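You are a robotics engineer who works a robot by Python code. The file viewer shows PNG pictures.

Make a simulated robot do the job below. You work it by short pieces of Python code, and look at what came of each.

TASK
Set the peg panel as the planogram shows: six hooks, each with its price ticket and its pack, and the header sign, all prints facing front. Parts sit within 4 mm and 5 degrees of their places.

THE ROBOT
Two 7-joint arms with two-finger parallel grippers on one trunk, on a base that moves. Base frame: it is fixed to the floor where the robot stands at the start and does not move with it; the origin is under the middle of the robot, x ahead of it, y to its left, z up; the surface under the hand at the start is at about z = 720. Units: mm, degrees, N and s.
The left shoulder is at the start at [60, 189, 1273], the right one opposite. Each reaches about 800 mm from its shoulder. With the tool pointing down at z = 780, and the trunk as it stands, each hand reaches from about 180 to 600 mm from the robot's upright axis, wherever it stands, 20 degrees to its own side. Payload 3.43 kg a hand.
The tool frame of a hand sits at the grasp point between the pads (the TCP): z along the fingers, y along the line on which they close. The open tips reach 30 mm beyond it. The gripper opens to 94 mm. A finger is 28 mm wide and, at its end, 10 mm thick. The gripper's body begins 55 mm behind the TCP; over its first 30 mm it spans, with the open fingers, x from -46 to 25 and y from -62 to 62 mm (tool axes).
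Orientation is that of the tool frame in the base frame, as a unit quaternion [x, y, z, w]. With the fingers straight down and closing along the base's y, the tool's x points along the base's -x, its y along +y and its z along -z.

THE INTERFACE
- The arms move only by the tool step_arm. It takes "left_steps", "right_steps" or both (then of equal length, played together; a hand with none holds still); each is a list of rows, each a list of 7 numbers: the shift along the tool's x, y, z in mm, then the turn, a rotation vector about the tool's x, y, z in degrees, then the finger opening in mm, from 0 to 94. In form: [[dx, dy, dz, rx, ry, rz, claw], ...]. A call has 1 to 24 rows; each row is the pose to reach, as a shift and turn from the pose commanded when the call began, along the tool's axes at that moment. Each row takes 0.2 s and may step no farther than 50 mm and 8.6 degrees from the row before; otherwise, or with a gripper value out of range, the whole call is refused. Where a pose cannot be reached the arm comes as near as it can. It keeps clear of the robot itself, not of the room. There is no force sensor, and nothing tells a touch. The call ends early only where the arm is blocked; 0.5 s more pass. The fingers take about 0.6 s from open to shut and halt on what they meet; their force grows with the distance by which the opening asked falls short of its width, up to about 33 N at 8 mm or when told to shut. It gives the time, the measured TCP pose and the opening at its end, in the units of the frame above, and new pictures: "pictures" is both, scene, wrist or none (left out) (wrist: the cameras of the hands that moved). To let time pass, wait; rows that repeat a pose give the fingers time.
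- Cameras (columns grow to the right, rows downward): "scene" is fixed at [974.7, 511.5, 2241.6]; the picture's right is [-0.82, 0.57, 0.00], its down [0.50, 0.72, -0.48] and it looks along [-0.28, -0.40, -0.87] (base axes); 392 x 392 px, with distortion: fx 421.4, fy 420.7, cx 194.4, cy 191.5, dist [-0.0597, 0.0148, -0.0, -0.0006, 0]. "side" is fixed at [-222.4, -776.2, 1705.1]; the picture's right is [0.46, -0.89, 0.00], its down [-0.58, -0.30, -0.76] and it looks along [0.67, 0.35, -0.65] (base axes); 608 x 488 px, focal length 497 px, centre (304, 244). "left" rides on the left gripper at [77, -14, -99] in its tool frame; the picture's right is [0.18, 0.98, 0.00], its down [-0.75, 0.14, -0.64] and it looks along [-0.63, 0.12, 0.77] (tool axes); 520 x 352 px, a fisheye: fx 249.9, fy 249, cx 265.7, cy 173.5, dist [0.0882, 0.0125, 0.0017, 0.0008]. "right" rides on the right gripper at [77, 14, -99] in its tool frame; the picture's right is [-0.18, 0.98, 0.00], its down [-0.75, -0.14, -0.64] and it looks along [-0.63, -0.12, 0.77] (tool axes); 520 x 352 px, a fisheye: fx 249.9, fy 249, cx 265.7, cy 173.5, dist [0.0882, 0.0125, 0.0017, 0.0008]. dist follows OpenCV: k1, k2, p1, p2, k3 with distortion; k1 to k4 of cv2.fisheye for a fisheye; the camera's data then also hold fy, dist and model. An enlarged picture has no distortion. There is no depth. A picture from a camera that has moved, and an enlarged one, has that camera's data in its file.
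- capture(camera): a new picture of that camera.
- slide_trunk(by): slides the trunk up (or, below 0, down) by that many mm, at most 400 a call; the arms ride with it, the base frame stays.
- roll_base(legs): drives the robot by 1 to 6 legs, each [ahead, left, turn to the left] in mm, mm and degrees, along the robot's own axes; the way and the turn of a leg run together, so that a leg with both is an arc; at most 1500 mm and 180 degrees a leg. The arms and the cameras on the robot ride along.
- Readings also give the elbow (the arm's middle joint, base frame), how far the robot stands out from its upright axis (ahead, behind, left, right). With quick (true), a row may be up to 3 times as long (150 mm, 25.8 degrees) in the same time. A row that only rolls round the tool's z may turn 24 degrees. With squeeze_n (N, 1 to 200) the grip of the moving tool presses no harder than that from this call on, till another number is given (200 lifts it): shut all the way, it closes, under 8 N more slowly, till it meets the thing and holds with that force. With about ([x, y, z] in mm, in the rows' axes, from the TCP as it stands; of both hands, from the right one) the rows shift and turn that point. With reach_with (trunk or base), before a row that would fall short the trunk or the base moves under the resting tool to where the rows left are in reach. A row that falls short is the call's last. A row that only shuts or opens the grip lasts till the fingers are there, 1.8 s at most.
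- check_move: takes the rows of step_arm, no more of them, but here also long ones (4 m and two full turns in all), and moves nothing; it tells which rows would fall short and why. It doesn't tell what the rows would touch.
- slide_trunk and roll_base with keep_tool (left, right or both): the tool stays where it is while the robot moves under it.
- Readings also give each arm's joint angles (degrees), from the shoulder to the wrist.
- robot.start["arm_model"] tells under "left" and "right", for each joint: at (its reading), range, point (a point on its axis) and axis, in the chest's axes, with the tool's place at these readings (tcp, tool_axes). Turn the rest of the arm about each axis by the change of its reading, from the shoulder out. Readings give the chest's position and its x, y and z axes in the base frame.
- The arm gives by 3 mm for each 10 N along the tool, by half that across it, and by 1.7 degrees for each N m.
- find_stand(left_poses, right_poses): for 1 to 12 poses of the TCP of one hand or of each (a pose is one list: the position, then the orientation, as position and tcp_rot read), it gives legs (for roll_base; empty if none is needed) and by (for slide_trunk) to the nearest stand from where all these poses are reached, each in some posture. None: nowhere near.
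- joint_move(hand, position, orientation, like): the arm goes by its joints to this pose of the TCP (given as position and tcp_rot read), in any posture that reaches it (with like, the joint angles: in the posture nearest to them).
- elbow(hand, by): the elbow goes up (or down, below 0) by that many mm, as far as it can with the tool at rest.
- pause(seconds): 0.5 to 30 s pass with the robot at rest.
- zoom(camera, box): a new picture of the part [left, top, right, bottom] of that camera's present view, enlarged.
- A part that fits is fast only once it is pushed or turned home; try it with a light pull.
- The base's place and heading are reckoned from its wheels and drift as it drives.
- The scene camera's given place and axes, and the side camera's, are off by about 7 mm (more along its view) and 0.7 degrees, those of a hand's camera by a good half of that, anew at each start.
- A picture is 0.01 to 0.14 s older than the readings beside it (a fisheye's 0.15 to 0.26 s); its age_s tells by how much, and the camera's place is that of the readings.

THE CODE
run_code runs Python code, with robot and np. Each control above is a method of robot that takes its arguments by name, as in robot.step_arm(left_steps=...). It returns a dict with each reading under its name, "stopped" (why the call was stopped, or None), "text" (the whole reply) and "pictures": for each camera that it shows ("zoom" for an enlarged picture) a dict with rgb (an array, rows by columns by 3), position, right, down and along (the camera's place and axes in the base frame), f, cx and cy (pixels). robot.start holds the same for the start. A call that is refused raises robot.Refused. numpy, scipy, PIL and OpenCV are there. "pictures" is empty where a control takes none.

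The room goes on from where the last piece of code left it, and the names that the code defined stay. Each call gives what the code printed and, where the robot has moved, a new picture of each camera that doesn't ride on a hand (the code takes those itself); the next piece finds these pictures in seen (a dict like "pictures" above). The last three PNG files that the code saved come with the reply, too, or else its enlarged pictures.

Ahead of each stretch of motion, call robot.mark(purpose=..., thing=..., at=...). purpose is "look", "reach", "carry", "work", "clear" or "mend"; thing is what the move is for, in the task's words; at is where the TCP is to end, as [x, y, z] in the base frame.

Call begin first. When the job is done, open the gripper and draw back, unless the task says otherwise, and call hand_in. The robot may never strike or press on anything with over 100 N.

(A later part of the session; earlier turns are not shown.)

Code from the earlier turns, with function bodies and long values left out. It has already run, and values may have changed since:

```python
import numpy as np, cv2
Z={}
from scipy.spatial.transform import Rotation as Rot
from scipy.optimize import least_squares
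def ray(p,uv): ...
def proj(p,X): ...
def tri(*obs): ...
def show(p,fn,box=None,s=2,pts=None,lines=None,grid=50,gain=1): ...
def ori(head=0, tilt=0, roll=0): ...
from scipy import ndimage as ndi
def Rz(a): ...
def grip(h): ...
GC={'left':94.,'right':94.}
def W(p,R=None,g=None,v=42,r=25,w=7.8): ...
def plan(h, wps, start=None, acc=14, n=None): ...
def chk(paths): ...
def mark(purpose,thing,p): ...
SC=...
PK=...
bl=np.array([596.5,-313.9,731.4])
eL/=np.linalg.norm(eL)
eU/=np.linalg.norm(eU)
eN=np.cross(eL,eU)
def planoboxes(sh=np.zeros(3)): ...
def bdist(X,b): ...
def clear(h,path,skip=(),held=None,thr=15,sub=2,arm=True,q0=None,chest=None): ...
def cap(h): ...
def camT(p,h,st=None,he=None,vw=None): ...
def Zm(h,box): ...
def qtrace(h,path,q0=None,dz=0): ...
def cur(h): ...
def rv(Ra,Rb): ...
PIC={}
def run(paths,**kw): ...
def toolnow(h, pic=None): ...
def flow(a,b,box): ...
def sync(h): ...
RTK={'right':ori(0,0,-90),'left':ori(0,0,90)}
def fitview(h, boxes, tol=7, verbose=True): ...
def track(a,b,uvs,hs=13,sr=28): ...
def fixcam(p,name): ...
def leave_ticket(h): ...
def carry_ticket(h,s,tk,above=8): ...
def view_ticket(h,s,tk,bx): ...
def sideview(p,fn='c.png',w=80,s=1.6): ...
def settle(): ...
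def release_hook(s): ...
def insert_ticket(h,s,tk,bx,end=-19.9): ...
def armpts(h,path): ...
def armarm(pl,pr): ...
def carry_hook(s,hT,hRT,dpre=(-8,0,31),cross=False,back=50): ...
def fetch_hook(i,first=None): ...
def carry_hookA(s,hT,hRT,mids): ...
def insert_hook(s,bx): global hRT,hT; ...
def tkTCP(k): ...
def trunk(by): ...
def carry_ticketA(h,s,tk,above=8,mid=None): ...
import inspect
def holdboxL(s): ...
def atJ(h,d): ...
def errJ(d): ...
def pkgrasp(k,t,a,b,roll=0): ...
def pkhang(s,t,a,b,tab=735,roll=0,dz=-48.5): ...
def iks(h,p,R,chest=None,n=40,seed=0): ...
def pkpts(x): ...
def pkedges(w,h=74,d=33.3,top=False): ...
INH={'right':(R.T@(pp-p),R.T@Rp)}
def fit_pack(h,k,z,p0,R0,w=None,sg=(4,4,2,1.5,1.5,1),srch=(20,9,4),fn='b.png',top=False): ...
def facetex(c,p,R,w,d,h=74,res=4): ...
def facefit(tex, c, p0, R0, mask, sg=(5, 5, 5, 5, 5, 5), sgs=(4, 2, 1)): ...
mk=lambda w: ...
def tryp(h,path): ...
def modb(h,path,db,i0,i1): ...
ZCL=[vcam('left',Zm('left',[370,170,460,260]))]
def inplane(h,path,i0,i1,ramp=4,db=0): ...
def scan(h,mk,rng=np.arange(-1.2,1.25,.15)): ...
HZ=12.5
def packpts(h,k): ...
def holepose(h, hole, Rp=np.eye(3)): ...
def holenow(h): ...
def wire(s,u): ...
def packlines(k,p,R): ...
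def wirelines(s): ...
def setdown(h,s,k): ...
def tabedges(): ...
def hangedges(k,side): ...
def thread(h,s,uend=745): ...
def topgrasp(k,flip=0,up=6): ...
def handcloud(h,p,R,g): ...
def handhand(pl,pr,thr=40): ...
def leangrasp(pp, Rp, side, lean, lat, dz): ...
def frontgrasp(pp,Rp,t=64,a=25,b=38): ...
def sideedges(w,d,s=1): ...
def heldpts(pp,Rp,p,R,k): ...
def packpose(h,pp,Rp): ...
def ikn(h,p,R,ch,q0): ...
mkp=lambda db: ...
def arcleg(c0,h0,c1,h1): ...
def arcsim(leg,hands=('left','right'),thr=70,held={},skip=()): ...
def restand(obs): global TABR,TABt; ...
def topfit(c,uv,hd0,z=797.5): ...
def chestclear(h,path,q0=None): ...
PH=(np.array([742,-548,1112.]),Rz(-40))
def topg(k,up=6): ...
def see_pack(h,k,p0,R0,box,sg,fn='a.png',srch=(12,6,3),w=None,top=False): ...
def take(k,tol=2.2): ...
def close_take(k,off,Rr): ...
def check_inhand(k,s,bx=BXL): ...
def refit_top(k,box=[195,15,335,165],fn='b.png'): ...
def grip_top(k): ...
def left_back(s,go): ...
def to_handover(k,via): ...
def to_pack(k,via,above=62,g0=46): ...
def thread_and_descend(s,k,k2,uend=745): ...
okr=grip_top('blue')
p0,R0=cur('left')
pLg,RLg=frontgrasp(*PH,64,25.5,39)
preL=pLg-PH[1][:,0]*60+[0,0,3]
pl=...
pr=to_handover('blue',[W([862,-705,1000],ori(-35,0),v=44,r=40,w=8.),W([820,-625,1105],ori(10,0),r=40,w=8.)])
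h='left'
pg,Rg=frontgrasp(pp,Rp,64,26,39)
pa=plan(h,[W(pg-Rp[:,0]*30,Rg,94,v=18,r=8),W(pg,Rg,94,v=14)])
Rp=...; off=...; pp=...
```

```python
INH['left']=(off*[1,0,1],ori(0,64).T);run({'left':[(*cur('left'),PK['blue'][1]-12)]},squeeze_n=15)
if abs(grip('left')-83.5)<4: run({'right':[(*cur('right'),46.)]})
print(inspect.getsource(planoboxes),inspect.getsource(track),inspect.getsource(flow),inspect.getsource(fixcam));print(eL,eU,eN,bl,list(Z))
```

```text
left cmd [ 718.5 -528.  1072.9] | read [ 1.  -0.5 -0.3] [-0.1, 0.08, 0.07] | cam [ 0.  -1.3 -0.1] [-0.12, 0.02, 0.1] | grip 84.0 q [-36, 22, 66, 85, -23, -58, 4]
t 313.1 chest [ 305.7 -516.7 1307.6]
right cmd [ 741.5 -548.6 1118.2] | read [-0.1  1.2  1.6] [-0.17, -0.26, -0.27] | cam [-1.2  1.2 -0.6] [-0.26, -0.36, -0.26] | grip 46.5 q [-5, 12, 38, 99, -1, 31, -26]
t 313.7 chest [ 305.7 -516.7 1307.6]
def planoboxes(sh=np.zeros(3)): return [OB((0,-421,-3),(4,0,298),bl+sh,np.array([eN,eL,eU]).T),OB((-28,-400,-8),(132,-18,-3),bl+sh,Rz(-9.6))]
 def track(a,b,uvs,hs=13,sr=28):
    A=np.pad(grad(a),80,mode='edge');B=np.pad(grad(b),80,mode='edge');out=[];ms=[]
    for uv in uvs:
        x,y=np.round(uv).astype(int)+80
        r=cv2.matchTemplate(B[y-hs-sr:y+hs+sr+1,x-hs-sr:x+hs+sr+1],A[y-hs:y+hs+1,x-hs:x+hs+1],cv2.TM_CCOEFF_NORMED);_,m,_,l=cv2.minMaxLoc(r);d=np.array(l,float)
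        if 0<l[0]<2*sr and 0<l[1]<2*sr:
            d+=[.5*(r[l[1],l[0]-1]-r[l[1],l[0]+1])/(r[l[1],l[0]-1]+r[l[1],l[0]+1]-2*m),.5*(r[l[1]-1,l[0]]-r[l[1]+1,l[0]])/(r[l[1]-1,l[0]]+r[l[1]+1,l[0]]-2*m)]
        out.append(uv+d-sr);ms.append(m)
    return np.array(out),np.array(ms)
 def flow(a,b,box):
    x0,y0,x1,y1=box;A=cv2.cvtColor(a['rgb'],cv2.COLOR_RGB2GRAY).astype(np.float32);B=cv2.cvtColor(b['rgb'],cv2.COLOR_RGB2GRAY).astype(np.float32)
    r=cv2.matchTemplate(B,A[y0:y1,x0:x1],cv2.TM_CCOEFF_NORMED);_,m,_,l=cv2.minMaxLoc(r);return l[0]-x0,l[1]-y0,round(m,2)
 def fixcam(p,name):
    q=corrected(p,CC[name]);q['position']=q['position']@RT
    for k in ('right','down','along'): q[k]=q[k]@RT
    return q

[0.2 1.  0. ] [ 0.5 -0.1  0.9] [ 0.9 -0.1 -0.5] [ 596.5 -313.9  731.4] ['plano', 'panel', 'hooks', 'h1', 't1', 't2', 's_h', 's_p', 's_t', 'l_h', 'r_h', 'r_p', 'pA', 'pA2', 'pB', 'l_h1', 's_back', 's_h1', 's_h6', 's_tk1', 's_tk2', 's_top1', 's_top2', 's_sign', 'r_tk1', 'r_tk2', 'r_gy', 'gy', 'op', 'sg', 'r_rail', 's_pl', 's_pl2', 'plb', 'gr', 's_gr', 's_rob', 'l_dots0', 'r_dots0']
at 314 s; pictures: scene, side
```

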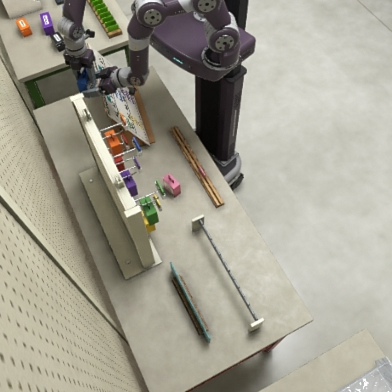

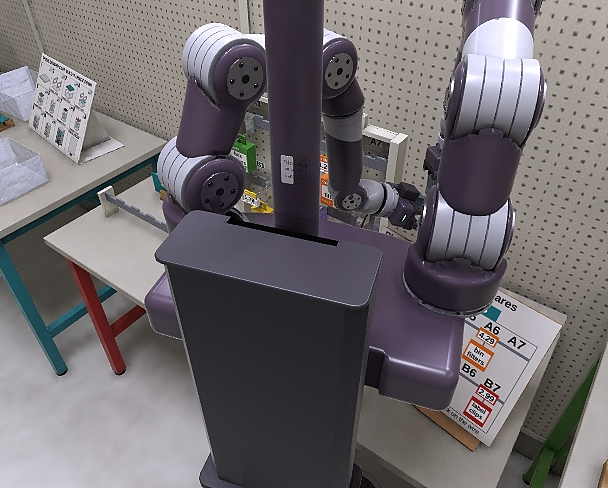

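```python
c0=fixcam(Z['plano'],'side');print(c0['rgb'].shape,c0['position'])
def boardlines(x):
    cen=bl-210.5*eL+149*eU;P=np.array([bl,bl-421*eL,bl-421*eL+298*eU,bl+298*eU,bl]);return [(P-cen)@Rz(x[2]).T+cen+[x[0],x[1],0]]
show(c0,'a.png',s=1.6,lines=boardlines([0,0,0]))
def rect(c,x,res=1.5):
    cen=bl-210.5*eL+149*eU;a,b=np.meshgrid(np.arange(0,421,1/res),np.arange(298,0,-1/res));P=bl-a.reshape(-1,1)*eL+b.reshape(-1,1)*eU
    uv=proj(c,(P-cen)@Rz(x[2]).T+cen+[x[0],x[1],0]);G=c['rgb'].astype(np.float32).mean(2)
    return ndi.map_coordinates(G,[uv[:,1],uv[:,0]],order=1,cval=np.nan).reshape(a.shape),a,b
T0,PA,PB=rect(c0,[0,0,0])
def planofit(c,x0,mask):
    x=np.array(x0,float)
    for s_ in (6,3,1.2):
        hp=lambda A:ndi.gaussian_filter(np.nan_to_num(A,nan=200),s_)-ndi.gaussian_filter(np.nan_to_num(A,nan=200),3*s_+4)
        Tn=hp(T0)[mask][::5];Tn/=Tn.std()
        def f(x):
            I=hp(rect(c,x)[0])[mask][::5];return I/I.std()-Tn
        s=least_squares(f,x,jac=lambda x:np.stack([(f(x+np.eye(3)[i]*e)-f(x-np.eye(3)[i]*e))/(2*e) for i,e in enumerate((.3,.3,.1))],1),max_nfev=10);x=s.x
    print('planogram centre shift',np.round(x[:2],1),'=',round(float(np.linalg.norm(x[:2])),1),'mm, turn',round(x[2],2),'rms',round(float(np.sqrt(np.mean(s.fun**2))),2));return x
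c1=fixcam(Zm('side',[420,280,590,460]),'side')
PX=planofit(c1,[*(-90*eL[:2]),0],(PA>300)&(PA<410)&(PB>25)&(PB<250));show(c1,'b.png',s=1.6,lines=boardlines(PX))
```

```text
(488, 608, 3) [-112.1 -801.2 1710.1]
planogram centre shift [-13.8 -90.1] = 91.1 mm, turn 0.64 rms 0.15
at 314 s; pictures: a.png, b.png
```

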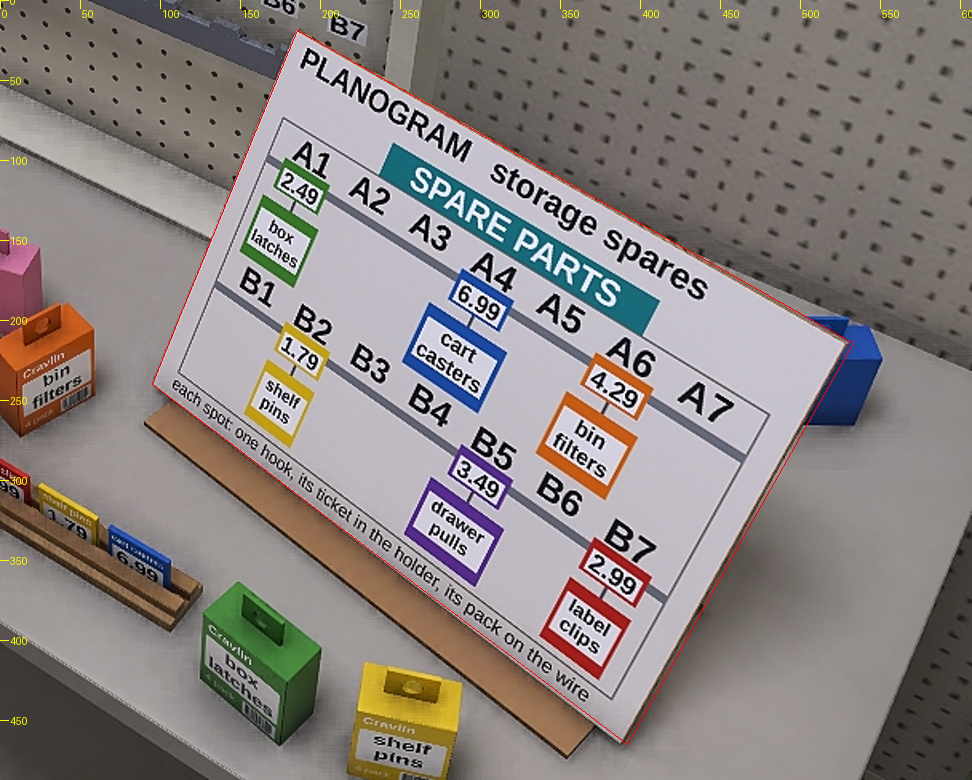

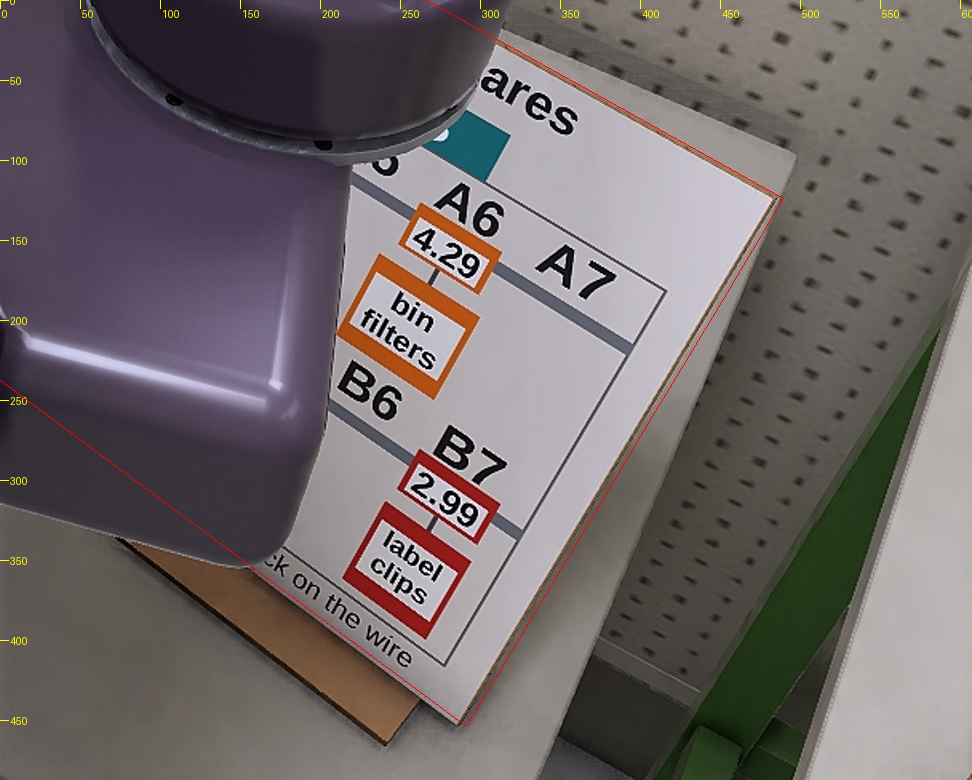

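```python
def boardpts(x):
    cen=bl-210.5*eL+149*eU;P=np.array([bl+n*eN+b*eU for n in (0,4) for b in np.linspace(0,298,150)]);return (P-cen)@Rz(x[2]).T+cen+[x[0],x[1],0]
for s_ in (35,40,43,46):
    X=boardpts([*(PX[:2]*s_/91.1),PX[2]]);print(s_,{k:round(float(min(bdist(X,b).min() for b in SC[k])),1) for k in ('hkB7','tkB7','pk_red','pk_orange')})
cen=bl-210.5*eL+149*eU;PC=Rz(PX[2])@(bl-419.5*eL+118*eU+2*eN-cen)+cen+[PX[0],PX[1],0];eP=Rz(PX[2])@eL;RP=ori(81,20);pT=PC-RP@[-13,0,28];print(PC,pT)
SC['plano']=planoboxes(np.array([PX[0],PX[1],0]))
sync('right');p0,R0=cur('right')
pr=plan('right',[W(p0+[0,0,57],R0,46,v=30,r=12),W([690,-720,1130],ori(62,5),20,r=50),W([610,-885,1030],ori(78,17),0,r=60),W(pT-eP*22,RP,0,v=34)])
pe,Re=holepose('left',wire('A4',684)+[0,0,-1.0]);p1,R1=cur('left')
pl=[(p1,R1,GC['left'])]*3+plan('left',[W([662,-440,1082],ori(-28,55),v=30,r=40),W([618,-310,1045],ori(-10,47),v=36,r=45),W(pe+[-40,-15,0],Re,v=36,r=25),W(pe,Re,v=18)])
print(len(pl),len(pr));qtrace('right',pr);clear('left',pl,skip=('pk_blue',),held=packpts('left','blue'),thr=40);clear('right',pr,skip=('pk_blue',),thr=60);chestclear('left',pl);chestclear('right',pr);handhand(pl[2:],pr[2:],60);r=chk({'left':pl,'right':pr})
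```

```text
35 {'hkB7': -0.2, 'tkB7': 2.5, 'pk_red': 57.6, 'pk_orange': 58.4}
40 {'hkB7': 4.7, 'tkB7': 7.5, 'pk_red': 58.2, 'pk_orange': 63.4}
43 {'hkB7': 7.7, 'tkB7': 10.5, 'pk_red': 58.8, 'pk_orange': 66.4}
46 {'hkB7': 10.7, 'tkB7': 13.5, 'pk_red': 59.5, 'pk_orange': 69.4}
[ 572.6 -827.9  833.9] [ 569.2 -849.4  855.8]
sync right [-1.2  1.2 -0.6] [-0.26, -0.36, -0.26]
19 19
   0 [ 740. -547. 1126.] [ -5.  11.  38.  99.  -1.  32. -26.] 0.0
   1 [ 740. -547. 1149.] [ -5.   9.  36. 100.  -1.  36. -26.] 0.0
   2 [ 739. -553. 1172.] [ -4.   6.  34. 101.  -1.  39. -28.] 0.0
   3 [ 729. -587. 1164.] [  2.   2.  36. 106.   1.  35. -37.] 0.0
   4 [ 717. -626. 1154.] [  9.  -1.  39. 110.   3.  30. -49.] 0.0
   5 [ 706. -665. 1144.] [ 17.  -3.  41. 113.   6.  27. -63.] 0.0
   6 [ 694. -703. 1133.] [ 26.  -3.  43. 114.  10.  25. -78.] 0.0
   7 [ 680. -738. 1118.] [ 36.  -3.  47. 113.  16.  23. -97.] 0.0
   8 [ 665. -772. 1099.] [  45.   -2.   51.  110.   23.   23. -116.] 0.0
   9 [ 649. -805. 1079.] [  55.    0.   56.  105.   26.   25. -131.] 0.0
   10 [ 633. -838. 1059.] [  63.    5.   58.   99.   26.   27. -143.] 0.0
   11 [ 618. -864. 1035.] [  70.   11.   60.   92.   26.   29. -152.] 0.0
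   12 [ 607. -877. 1010.] [  73.   16.   61.   87.   26.   29. -158.] 0.0
   13 [ 598. -881.  981.] [  75.   22.   63.   82.   27.   28. -162.] 0.0
   14 [ 589. -879.  948.] [  77.   27.   66.   78.   29.   26. -166.] 0.0
   15 [ 581. -876.  916.] [  78.   29.   76.   64.   27.   28. -166.] 0.0
   16 [ 573. -873.  884.] [  79.   36.   77.   59.   28.   26. -169.] 0.0
   17 [ 568. -872.  863.] [  80.   40.   80.   51.   27.   27. -169.] 0.0
   18 [ 566. -871.  856.] [  80.   42.   80.   50.   27.   27. -170.] 0.0
left clear: {('held', 'hkA6'): (21.3, 9.5), ('held', 'tkA6'): (24.9, 10.5), ('held', 'hkA4'): (6.9, 18), ('held', 'tkA4'): (20.7, 18), ('held', 'tkB5'): (37.3, 17)} | ik err 0.0 q [26.0, 27.0, 75.0, 82.0, -42.0, -67.0, -3.0]
right clear: {('fing', 'plano'): (19.0, 18), ('body', 'plano'): (27.6, 18)} | ik err 0.0 q [80.0, 42.0, 79.0, 51.0, 27.0, 27.0, -170.0]
left to chest [81, 81, 81, 77, 70, 59, 50, 44, 40, 39, 40, 42, 48, 55, 64, 74, 87, 104, 111]
right to chest [220, 226, 230, 213, 195, 178, 162, 146, 136, 137, 150, 165, 173, 173, 169, 152, 141, 127, 124]
left-right hands {('body', 'fing'): (28.6, 0), ('fing', 'fing'): (48.9, 0)}
check: 19 rows; every row is in reach
at 314 s; pictures: scene, side
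```

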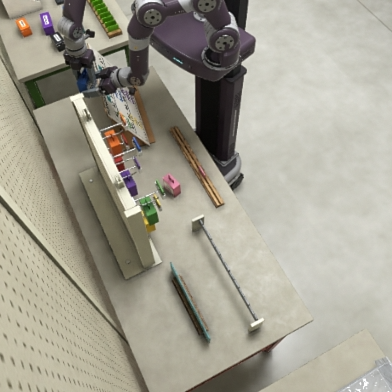

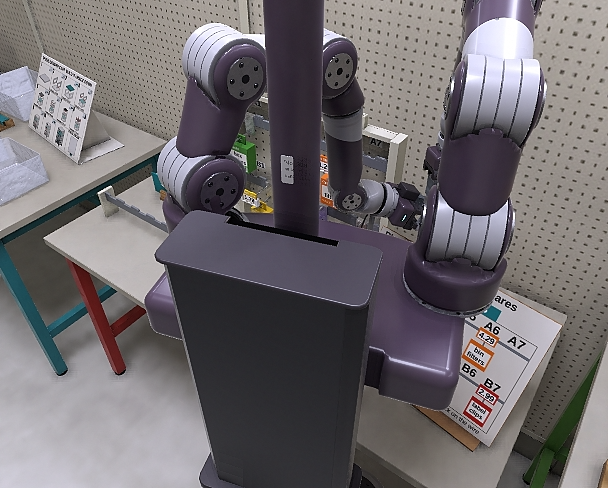

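```python
def leanL(a,hd): return Rz(81)@Rot.from_euler('y',-a,degrees=True).as_matrix()@Rz(-81)@ori(hd,0)
RP=leanL(20,-9);pT=PC-RP@[0,9.5,27];print(pT,RP[:,2])
pr=plan('right',[W(p0+[0,0,57],R0,46,v=30,r=12),W([690,-720,1130],leanL(5,25),20,r=50),W([605,-890,1030],leanL(18,-3),0,r=60),W(pT-eP*22,RP,0,v=34)])
print(len(pl),len(pr));q=clear('right',pr,skip=('pk_blue',),thr=60);chestclear('right',pr);handhand(pl[2:],pr[2:],60);r=chk({'left':pl,'right':pr})
clear('right',[(pT-eP*1,RP,0.)],thr=40,q0=q)
```

```text
[ 569.7 -845.8  856.1] [ 0.1  0.3 -0.9]
19 19
right clear: {('fing', 'plano'): (19.2, 18), ('body', 'plano'): (21.1, 18), ('wrist', 'plano'): (57.3, 18)} | ik err 0.0 q [80.0, 50.0, 62.0, 68.0, 37.0, 20.0, -90.0]
right to chest [220, 226, 231, 214, 197, 181, 165, 150, 141, 142, 154, 169, 177, 177, 173, 173, 164, 157, 154]
left-right hands {('body', 'fing'): (28.5, 0), ('fing', 'fing'): (48.7, 1)}
check: 19 rows; every row is in reach
right clear: {('body', 'plano'): (15.6, 0), ('fing', 'plano'): (-0.6, 0)} | ik err 0.0 q [77.0, 47.0, 66.0, 68.0, 43.0, 19.0, -93.0]
at 314 s; pictures: scene, side
```

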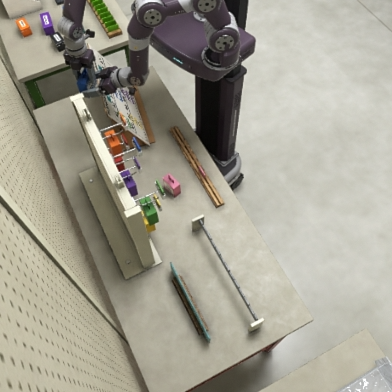

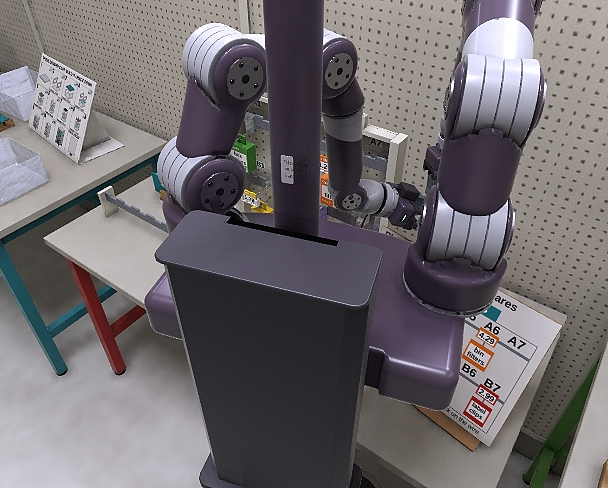

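```python
mark('carry','blue pack to the wire of A4 (right hand goes to the planogram)',holepose('left',wire('A4',742))[0])
if run({'left':pl,'right':pr}):
    settle();PIC['right']=cap('right');PIC['left']=cap('left')
    show(camT(PIC['left'],'left'),'a.png',s=2,gain=1.2);show(camT(PIC['right'],'right'),'b.png',s=2,gain=1.2,lines=boardlines(PX),pts=PC[None])
```

```text
["left joints allow a turn about the tool's z of: [170.0, -180.0]", "right joints allow a turn about the tool's z of: [300.0, -100.0]"]
left cmd [ 656.4 -157.2 1019.7] | read [ 1.4 -0.9 -1.9] [-0.3, -0.06, -0.24] | cam [ 1.9 -1.3 -1.1] [-0.2, -0.13, -0.33] | grip 83.6 q [26, 28, 74, 82, -43, -68, -3]
right cmd [ 566.3 -867.5  856.1] | read [-0.3  1.6  0.4] [0.04, 0.13, 0.09] | cam [1.  0.7 0. ] [0.11, 0.18, -0.04] | grip 0.0 q [79, 50, 60, 70, 38, 20, -91]
t 318.0 chest [ 303.9 -517.2 1305. ]
at 318 s; pictures: scene, side, a.png, b.png
```

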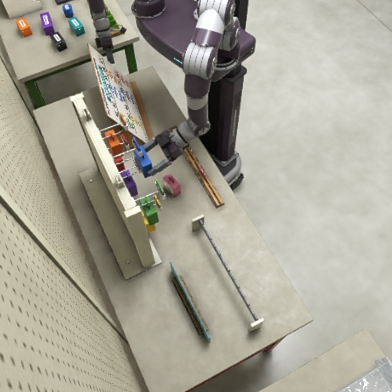

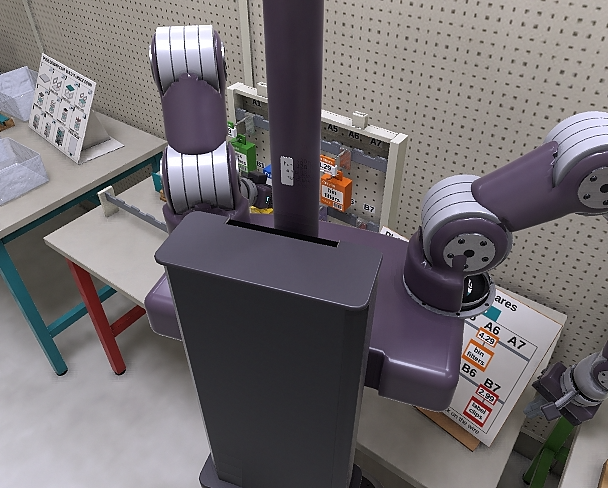

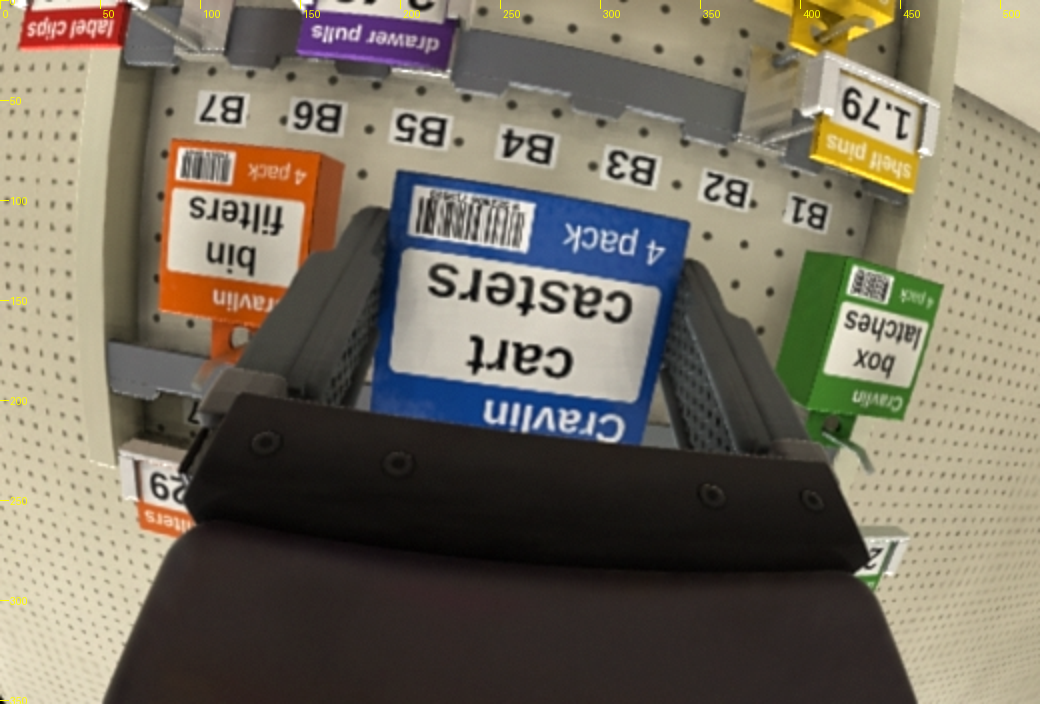

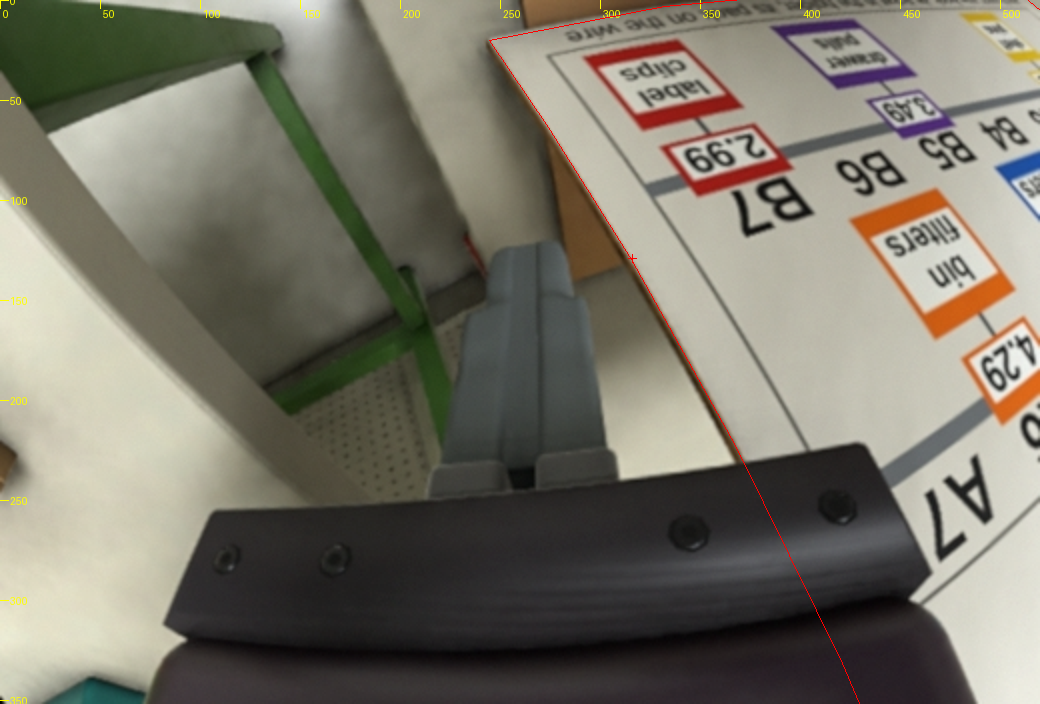

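```python
BX4=[[70,20,230,110],[220,30,380,115],[325,85,425,190],[225,0,385,60]]
fitview('left',BX4);p,R=toolnow('left');o,Rr=INH['left']
pp,Rp,off,Rr2=see_pack('left','blue',p+R@o,R@Rr,[160,60,370,270],(1,1,1,1,1,1),w=82.7,srch=(6,4,3));print('was',o)
if np.linalg.norm(off-o)<2.5:
    INH['left']=((off*[1,0,1]+o)/2,Rr);hn,Rn=holenow('left');print('hole',hn,rv(Rn,np.eye(3)),'tip',wire('A4',705.9))
    if thread_and_descend('A4','blue',None):
        fitview('left',[[20,0,200,90],[190,0,380,105],[340,60,470,200]]);hn,Rn=holenow('left');print('hole',hn,'vs wire',hn-wire('A4',hn[0]),rv(Rn,np.eye(3)))
        see_pack('left','blue',hn-Rn@[0,0,HZ],Rn,[160,60,370,270],(1,1,1,1,2,1),w=82.7,srch=(6,4,3))
        zs=Zm('scene',[90,125,170,205]);cs=fixcam(zs,'scene');show(cs,'c.png',s=2.4,lines=wirelines('A4'))
```

```text
left dots [17, 26, 11, 35] inl 87 med 0.25 view [-1.41, 1.7, -0.05, -0.21, 0.03, 0.13] sd [0.05, 0.11, 0.12] 
   tool [ 656.8 -156.4 1018.6] - cmd [ 0.4  0.8 -1.2] [-0.4, -0.11, -0.21]
fit [ 683.7 -156.6 1057.2] d [-0.68, -0.31, -0.12, -0.09, 0.26, -0.54] sd [0.22, 0.06, 0.05, 0.05, 0.18, 0.73] n 190 inl 0.85
pack in tool [-46.5  -0.3   7.3] turn [-0.09, 0.26, -0.54]
was [-46.9  -0.    7.9]
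hole [ 684.  -156.2 1069.7] [-0.4, -0.11, -0.21] tip [ 705.9 -157.2 1071.9]
sync left [ 0.4  0.8 -1.2] [-0.4, -0.11, -0.21]
left clear: {('body', 'hkA4'): (17.1, 8), ('body', 'tkA4'): (21.4, 8)} | ik err 0.0 q [17.0, 33.0, 69.0, 75.0, -36.0, -62.0, 2.0]
left to chest [117, 122, 128, 133, 139, 145, 151, 156, 157]
check: 9 rows; every row is in reach
left cmd [ 717.7 -157.2 1014.2] | read [ 1.1 -1.4 -2.1] [0.15, -0.39, 0.17] | cam [ 1.6 -1.5 -0.2] [0.24, -0.2, 0.2] | grip 83.6 q [17, 33, 69, 75, -35, -62, 2]
t 320.6 chest [ 304.2 -517.3 1305. ]
left dots [13, 22, 22] inl 56 med 0.3 view [-1.79, 1.1, 0.35, -0.16, 0.07, 0.08] sd [0.04, 0.09, 0.14] 
   tool [ 717.9 -157.3 1014.2] - cmd [ 0.2 -0.1 -0.1] [0.08, -0.13, 0.27]
hole [ 745.  -157.2 1065.3] vs wire [ 0.  -0.  -1.5] [0.08, -0.13, 0.27]
fit [ 744.7 -157.6 1052.8] d [-0.36, -0.32, -0.05, -0.07, 0.17, -0.36] sd [0.21, 0.06, 0.05, 0.05, 0.19, 0.72] n 190 inl 0.85
pack in tool [-46.5  -0.3   7.3] turn [-0.07, 0.17, -0.36]
at 321 s; pictures: scene, side, a.png, c.png
```

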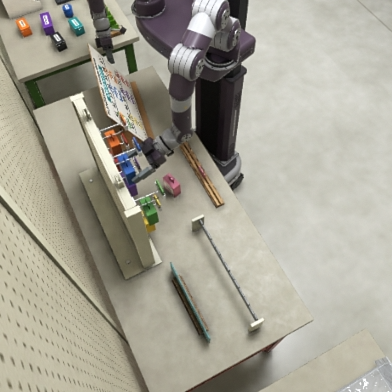

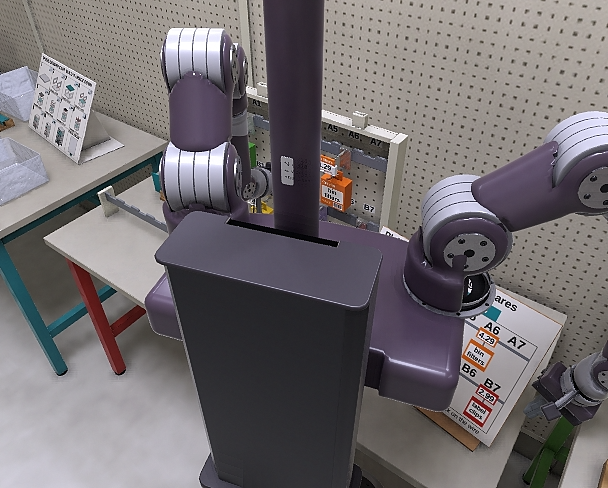

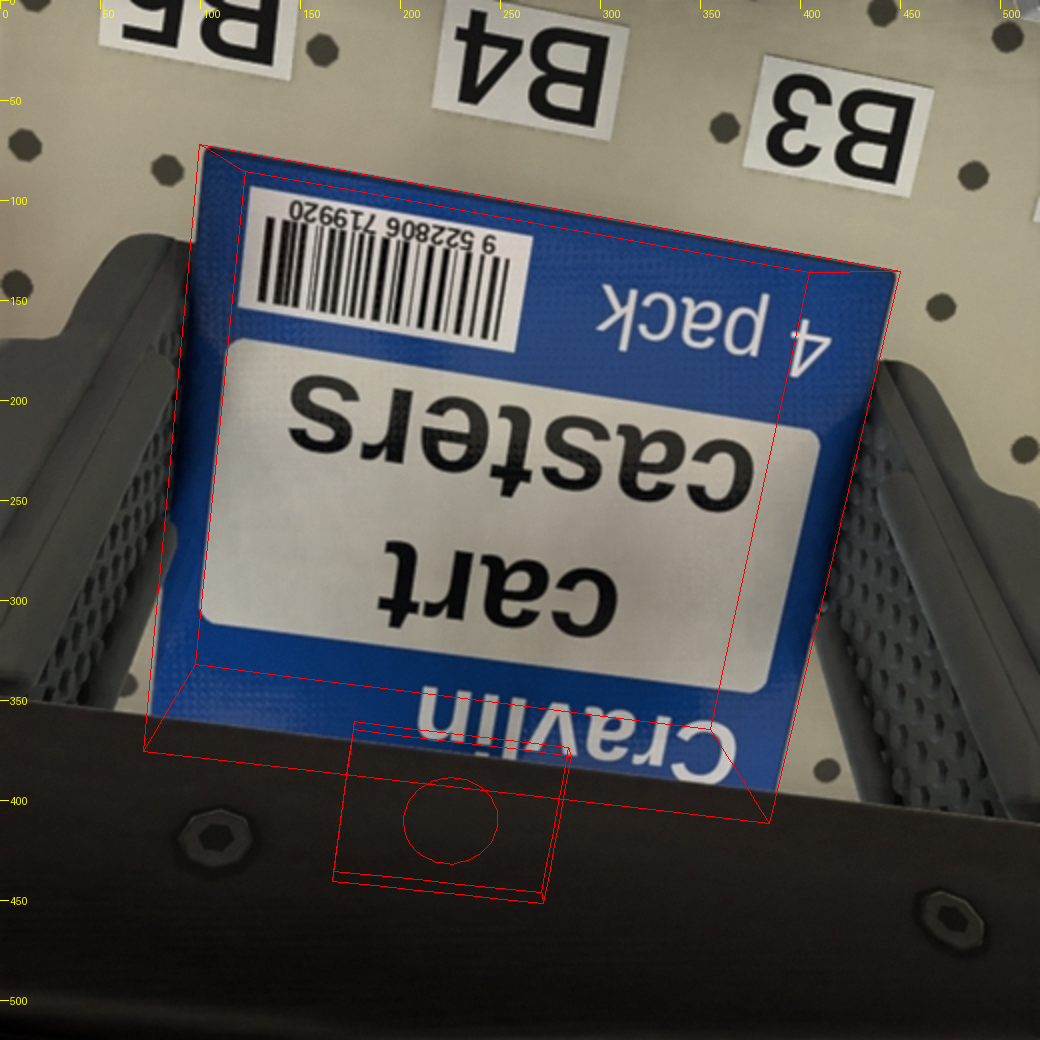

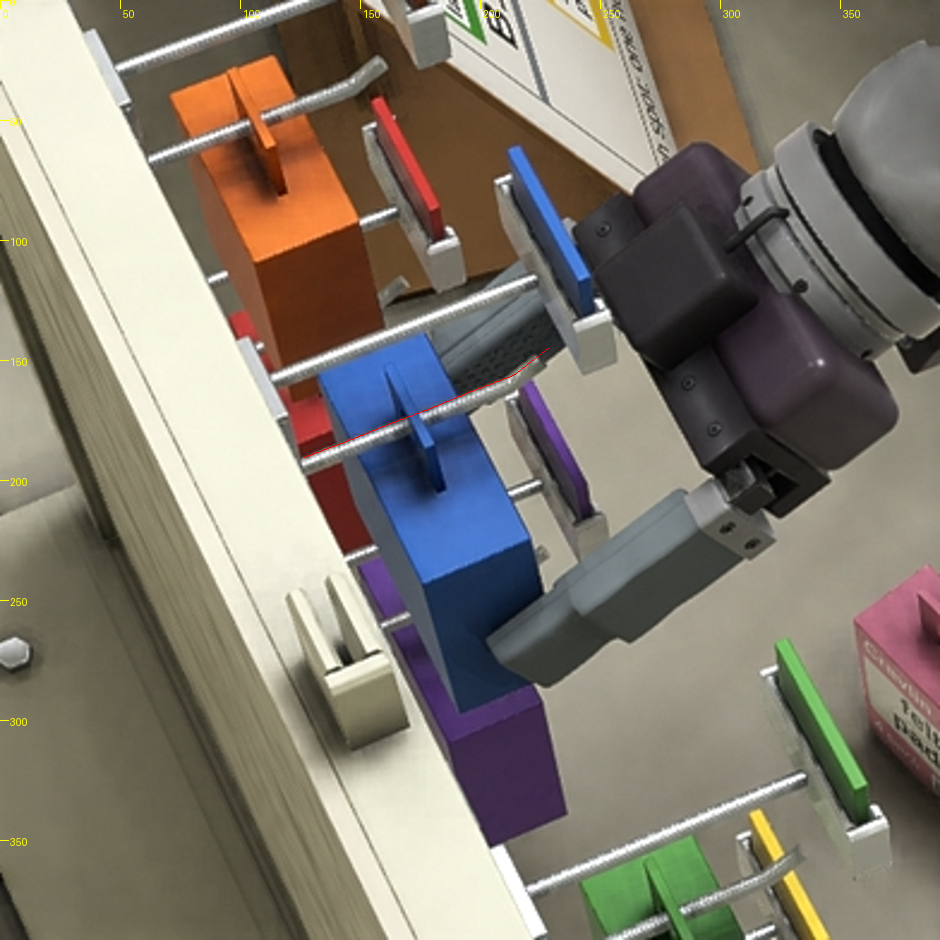

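```python
setdown('left','A4','blue')
A0=np.array([(180,119),(214,125),(241,129),(276,133),(281,266),(299,281),(317,284),(317,271),(349,274),(371,290),(388,293),(387,279)])
A1_=np.array([(134,139),(160,143),(183,146),(208,148),(235,275),(251,288),(267,291),(265,279),(292,280),(310,293),(325,297),(321,283)])
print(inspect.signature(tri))
def tri2(cs,uvs):
    A=np.zeros((3,3));b=np.zeros(3)
    for c,uv in zip(cs,uvs):
        o,d=ray(c,uv);d=d/np.linalg.norm(d);M=np.eye(3)-np.outer(d,d);A+=M;b+=M@o
    return np.linalg.solve(A,b)
for a,b in zip(A0,A1_): print(tri2(ZCL,[a,b]))
print([c['position'] for c in ZCL])
zs1=Zm('scene',[70,90,115,135]);zs2=Zm('scene',[100,160,145,205]);ZSC=[fixcam(zs1,'scene'),fixcam(zs2,'scene')]
show(ZSC[0],'a.png',s=2.4,grid=25);show(ZSC[1],'b.png',s=2.4,grid=25)
zs3=Zm('side',[335,100,385,140]);show(fixcam(zs3,'side'),'c.png',s=1.6,grid=25)
```

```text
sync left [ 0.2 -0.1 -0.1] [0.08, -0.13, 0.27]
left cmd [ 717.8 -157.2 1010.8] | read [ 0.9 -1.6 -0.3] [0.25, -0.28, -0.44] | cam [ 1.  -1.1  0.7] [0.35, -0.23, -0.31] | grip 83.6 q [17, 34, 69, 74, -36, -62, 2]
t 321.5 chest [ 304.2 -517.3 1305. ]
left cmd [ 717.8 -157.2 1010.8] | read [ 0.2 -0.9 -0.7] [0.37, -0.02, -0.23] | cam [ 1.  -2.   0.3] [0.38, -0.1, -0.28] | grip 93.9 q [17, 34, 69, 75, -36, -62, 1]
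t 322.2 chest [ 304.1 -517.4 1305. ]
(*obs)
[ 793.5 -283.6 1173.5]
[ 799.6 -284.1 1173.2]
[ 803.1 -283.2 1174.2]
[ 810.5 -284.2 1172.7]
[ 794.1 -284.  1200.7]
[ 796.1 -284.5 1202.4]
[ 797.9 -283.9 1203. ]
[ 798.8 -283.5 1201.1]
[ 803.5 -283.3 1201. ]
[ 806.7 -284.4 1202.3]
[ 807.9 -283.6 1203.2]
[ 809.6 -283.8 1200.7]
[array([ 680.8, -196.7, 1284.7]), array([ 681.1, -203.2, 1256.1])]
at 322 s; pictures: scene, side, a.png, b.png, c.png
```

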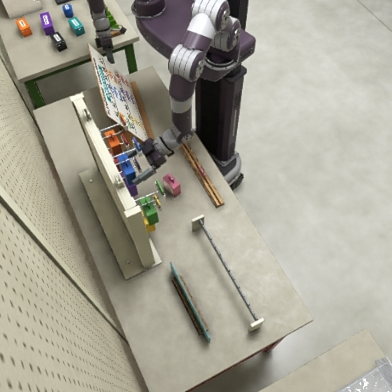

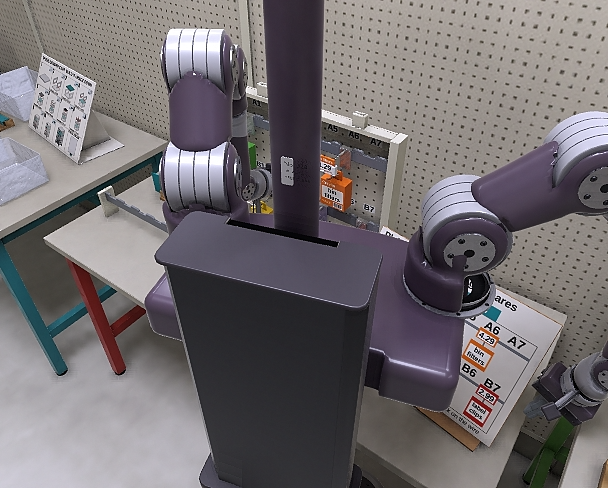

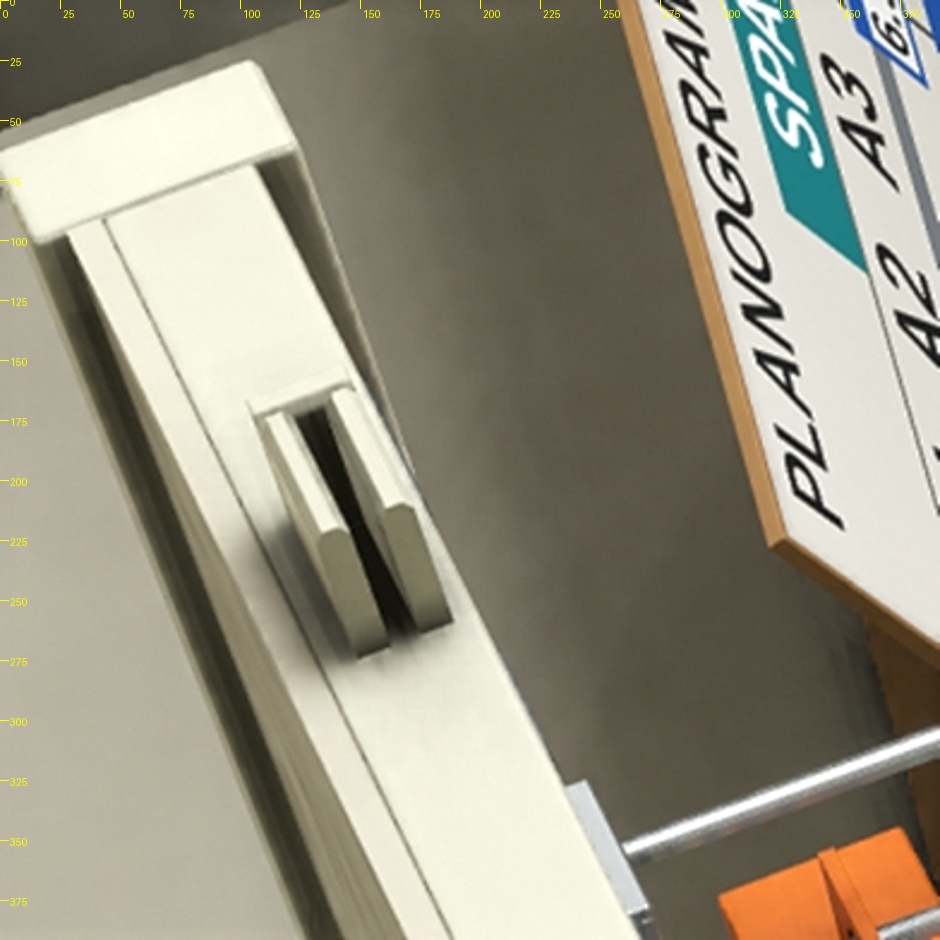

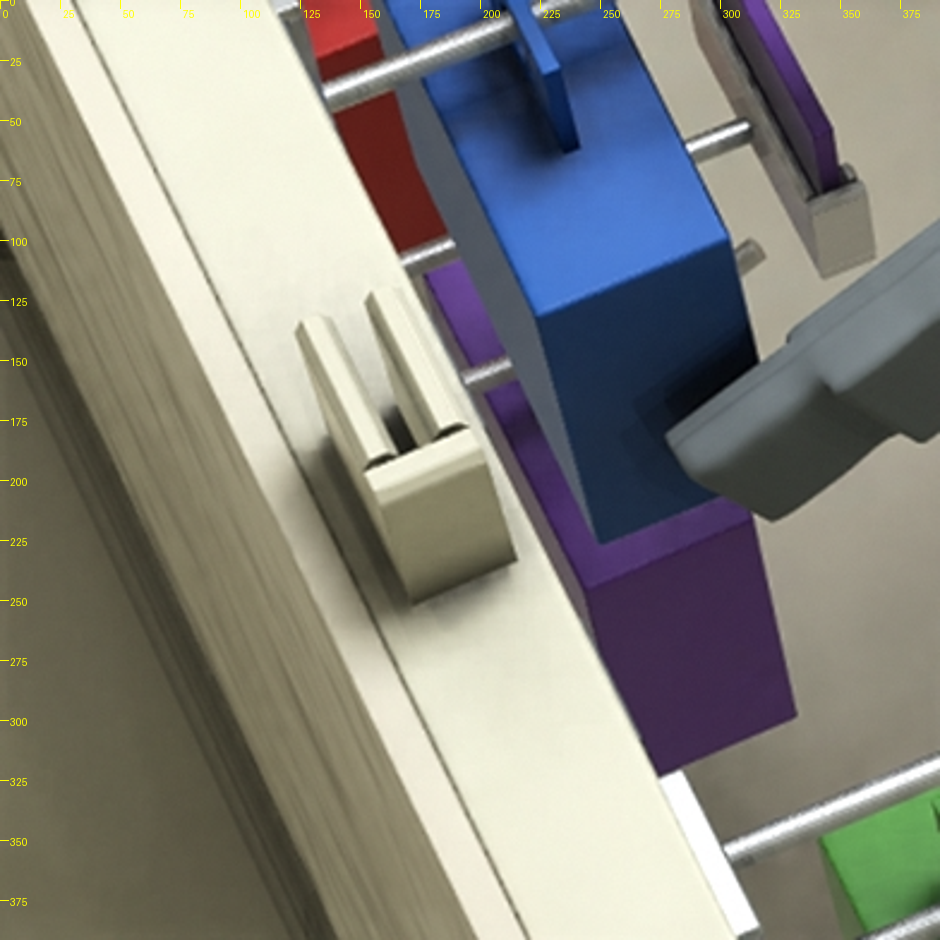

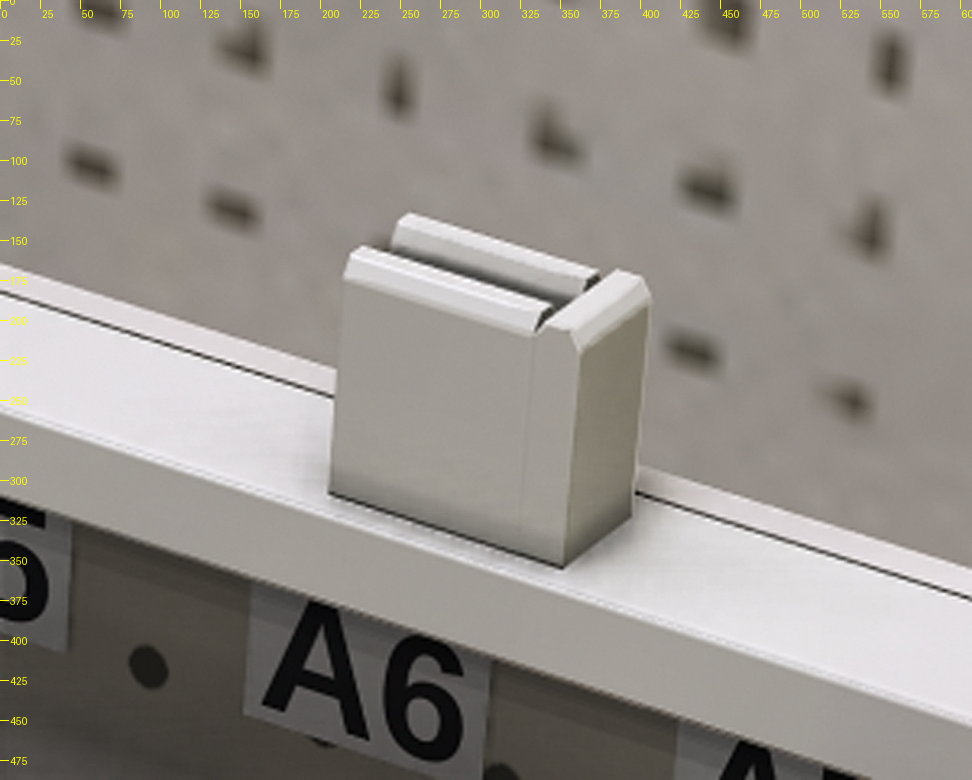

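```python
import inspect
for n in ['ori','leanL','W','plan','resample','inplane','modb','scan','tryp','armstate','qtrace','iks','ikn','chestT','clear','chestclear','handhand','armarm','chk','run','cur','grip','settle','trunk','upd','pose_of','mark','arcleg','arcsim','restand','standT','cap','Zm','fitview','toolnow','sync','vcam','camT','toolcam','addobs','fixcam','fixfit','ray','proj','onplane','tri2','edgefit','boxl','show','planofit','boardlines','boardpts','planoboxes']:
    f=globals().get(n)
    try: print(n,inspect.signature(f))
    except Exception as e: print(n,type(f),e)
print({k:(type(v),len(v)) for k,v in SC.items()})
print(GC, cur('left'), cur('right'))
print(RTK)
print(pT,eP,PX)
```

```text
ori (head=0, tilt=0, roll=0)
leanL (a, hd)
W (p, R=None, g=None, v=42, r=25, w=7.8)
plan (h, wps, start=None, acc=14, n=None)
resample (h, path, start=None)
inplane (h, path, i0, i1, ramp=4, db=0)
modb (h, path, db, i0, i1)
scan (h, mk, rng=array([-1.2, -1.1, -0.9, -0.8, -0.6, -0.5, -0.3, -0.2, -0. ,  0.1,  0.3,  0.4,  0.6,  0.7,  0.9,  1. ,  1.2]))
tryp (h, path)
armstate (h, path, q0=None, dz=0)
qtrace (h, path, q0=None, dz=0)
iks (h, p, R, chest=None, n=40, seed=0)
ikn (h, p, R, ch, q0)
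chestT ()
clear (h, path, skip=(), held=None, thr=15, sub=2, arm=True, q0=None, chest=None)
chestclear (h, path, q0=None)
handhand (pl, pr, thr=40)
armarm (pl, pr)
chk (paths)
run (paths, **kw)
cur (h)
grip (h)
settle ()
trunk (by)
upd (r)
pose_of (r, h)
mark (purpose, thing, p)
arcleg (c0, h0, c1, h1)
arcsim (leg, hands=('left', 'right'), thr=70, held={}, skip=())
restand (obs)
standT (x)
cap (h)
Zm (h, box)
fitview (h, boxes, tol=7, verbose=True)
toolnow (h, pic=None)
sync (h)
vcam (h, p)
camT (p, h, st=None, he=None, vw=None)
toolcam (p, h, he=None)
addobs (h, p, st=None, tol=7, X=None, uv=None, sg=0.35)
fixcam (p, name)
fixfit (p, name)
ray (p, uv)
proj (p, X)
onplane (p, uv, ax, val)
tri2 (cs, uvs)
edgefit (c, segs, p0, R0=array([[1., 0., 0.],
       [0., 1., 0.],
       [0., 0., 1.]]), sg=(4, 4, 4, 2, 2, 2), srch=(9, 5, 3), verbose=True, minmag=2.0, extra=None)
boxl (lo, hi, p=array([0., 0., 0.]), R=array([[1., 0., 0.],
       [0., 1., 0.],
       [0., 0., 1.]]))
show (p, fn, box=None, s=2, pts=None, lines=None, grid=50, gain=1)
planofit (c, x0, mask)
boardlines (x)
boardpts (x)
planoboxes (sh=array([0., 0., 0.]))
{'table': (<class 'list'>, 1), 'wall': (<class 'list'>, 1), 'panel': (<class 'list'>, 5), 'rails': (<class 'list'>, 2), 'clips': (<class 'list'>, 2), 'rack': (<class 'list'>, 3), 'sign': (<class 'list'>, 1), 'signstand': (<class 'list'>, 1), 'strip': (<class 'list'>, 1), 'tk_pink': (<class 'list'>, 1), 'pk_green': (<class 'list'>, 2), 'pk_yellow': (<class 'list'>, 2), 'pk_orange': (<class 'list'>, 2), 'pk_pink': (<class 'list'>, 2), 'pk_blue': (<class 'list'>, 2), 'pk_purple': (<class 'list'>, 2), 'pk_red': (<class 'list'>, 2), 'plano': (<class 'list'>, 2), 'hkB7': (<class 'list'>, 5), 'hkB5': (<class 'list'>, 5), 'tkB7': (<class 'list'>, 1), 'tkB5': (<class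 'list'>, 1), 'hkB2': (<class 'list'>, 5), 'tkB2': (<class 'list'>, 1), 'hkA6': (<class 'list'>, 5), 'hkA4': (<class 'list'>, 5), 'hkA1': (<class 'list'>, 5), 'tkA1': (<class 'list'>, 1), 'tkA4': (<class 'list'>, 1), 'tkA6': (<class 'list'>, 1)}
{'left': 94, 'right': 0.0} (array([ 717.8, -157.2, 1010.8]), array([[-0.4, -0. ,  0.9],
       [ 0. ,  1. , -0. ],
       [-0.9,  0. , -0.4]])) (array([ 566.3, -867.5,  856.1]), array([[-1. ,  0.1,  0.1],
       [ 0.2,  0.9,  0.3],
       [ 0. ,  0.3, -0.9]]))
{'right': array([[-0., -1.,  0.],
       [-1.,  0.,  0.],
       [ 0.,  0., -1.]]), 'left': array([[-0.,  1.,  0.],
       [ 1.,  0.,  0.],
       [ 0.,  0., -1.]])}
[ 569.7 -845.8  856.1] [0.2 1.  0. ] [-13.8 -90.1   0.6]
at 322 s; pictures: none, as the robot has not moved
```

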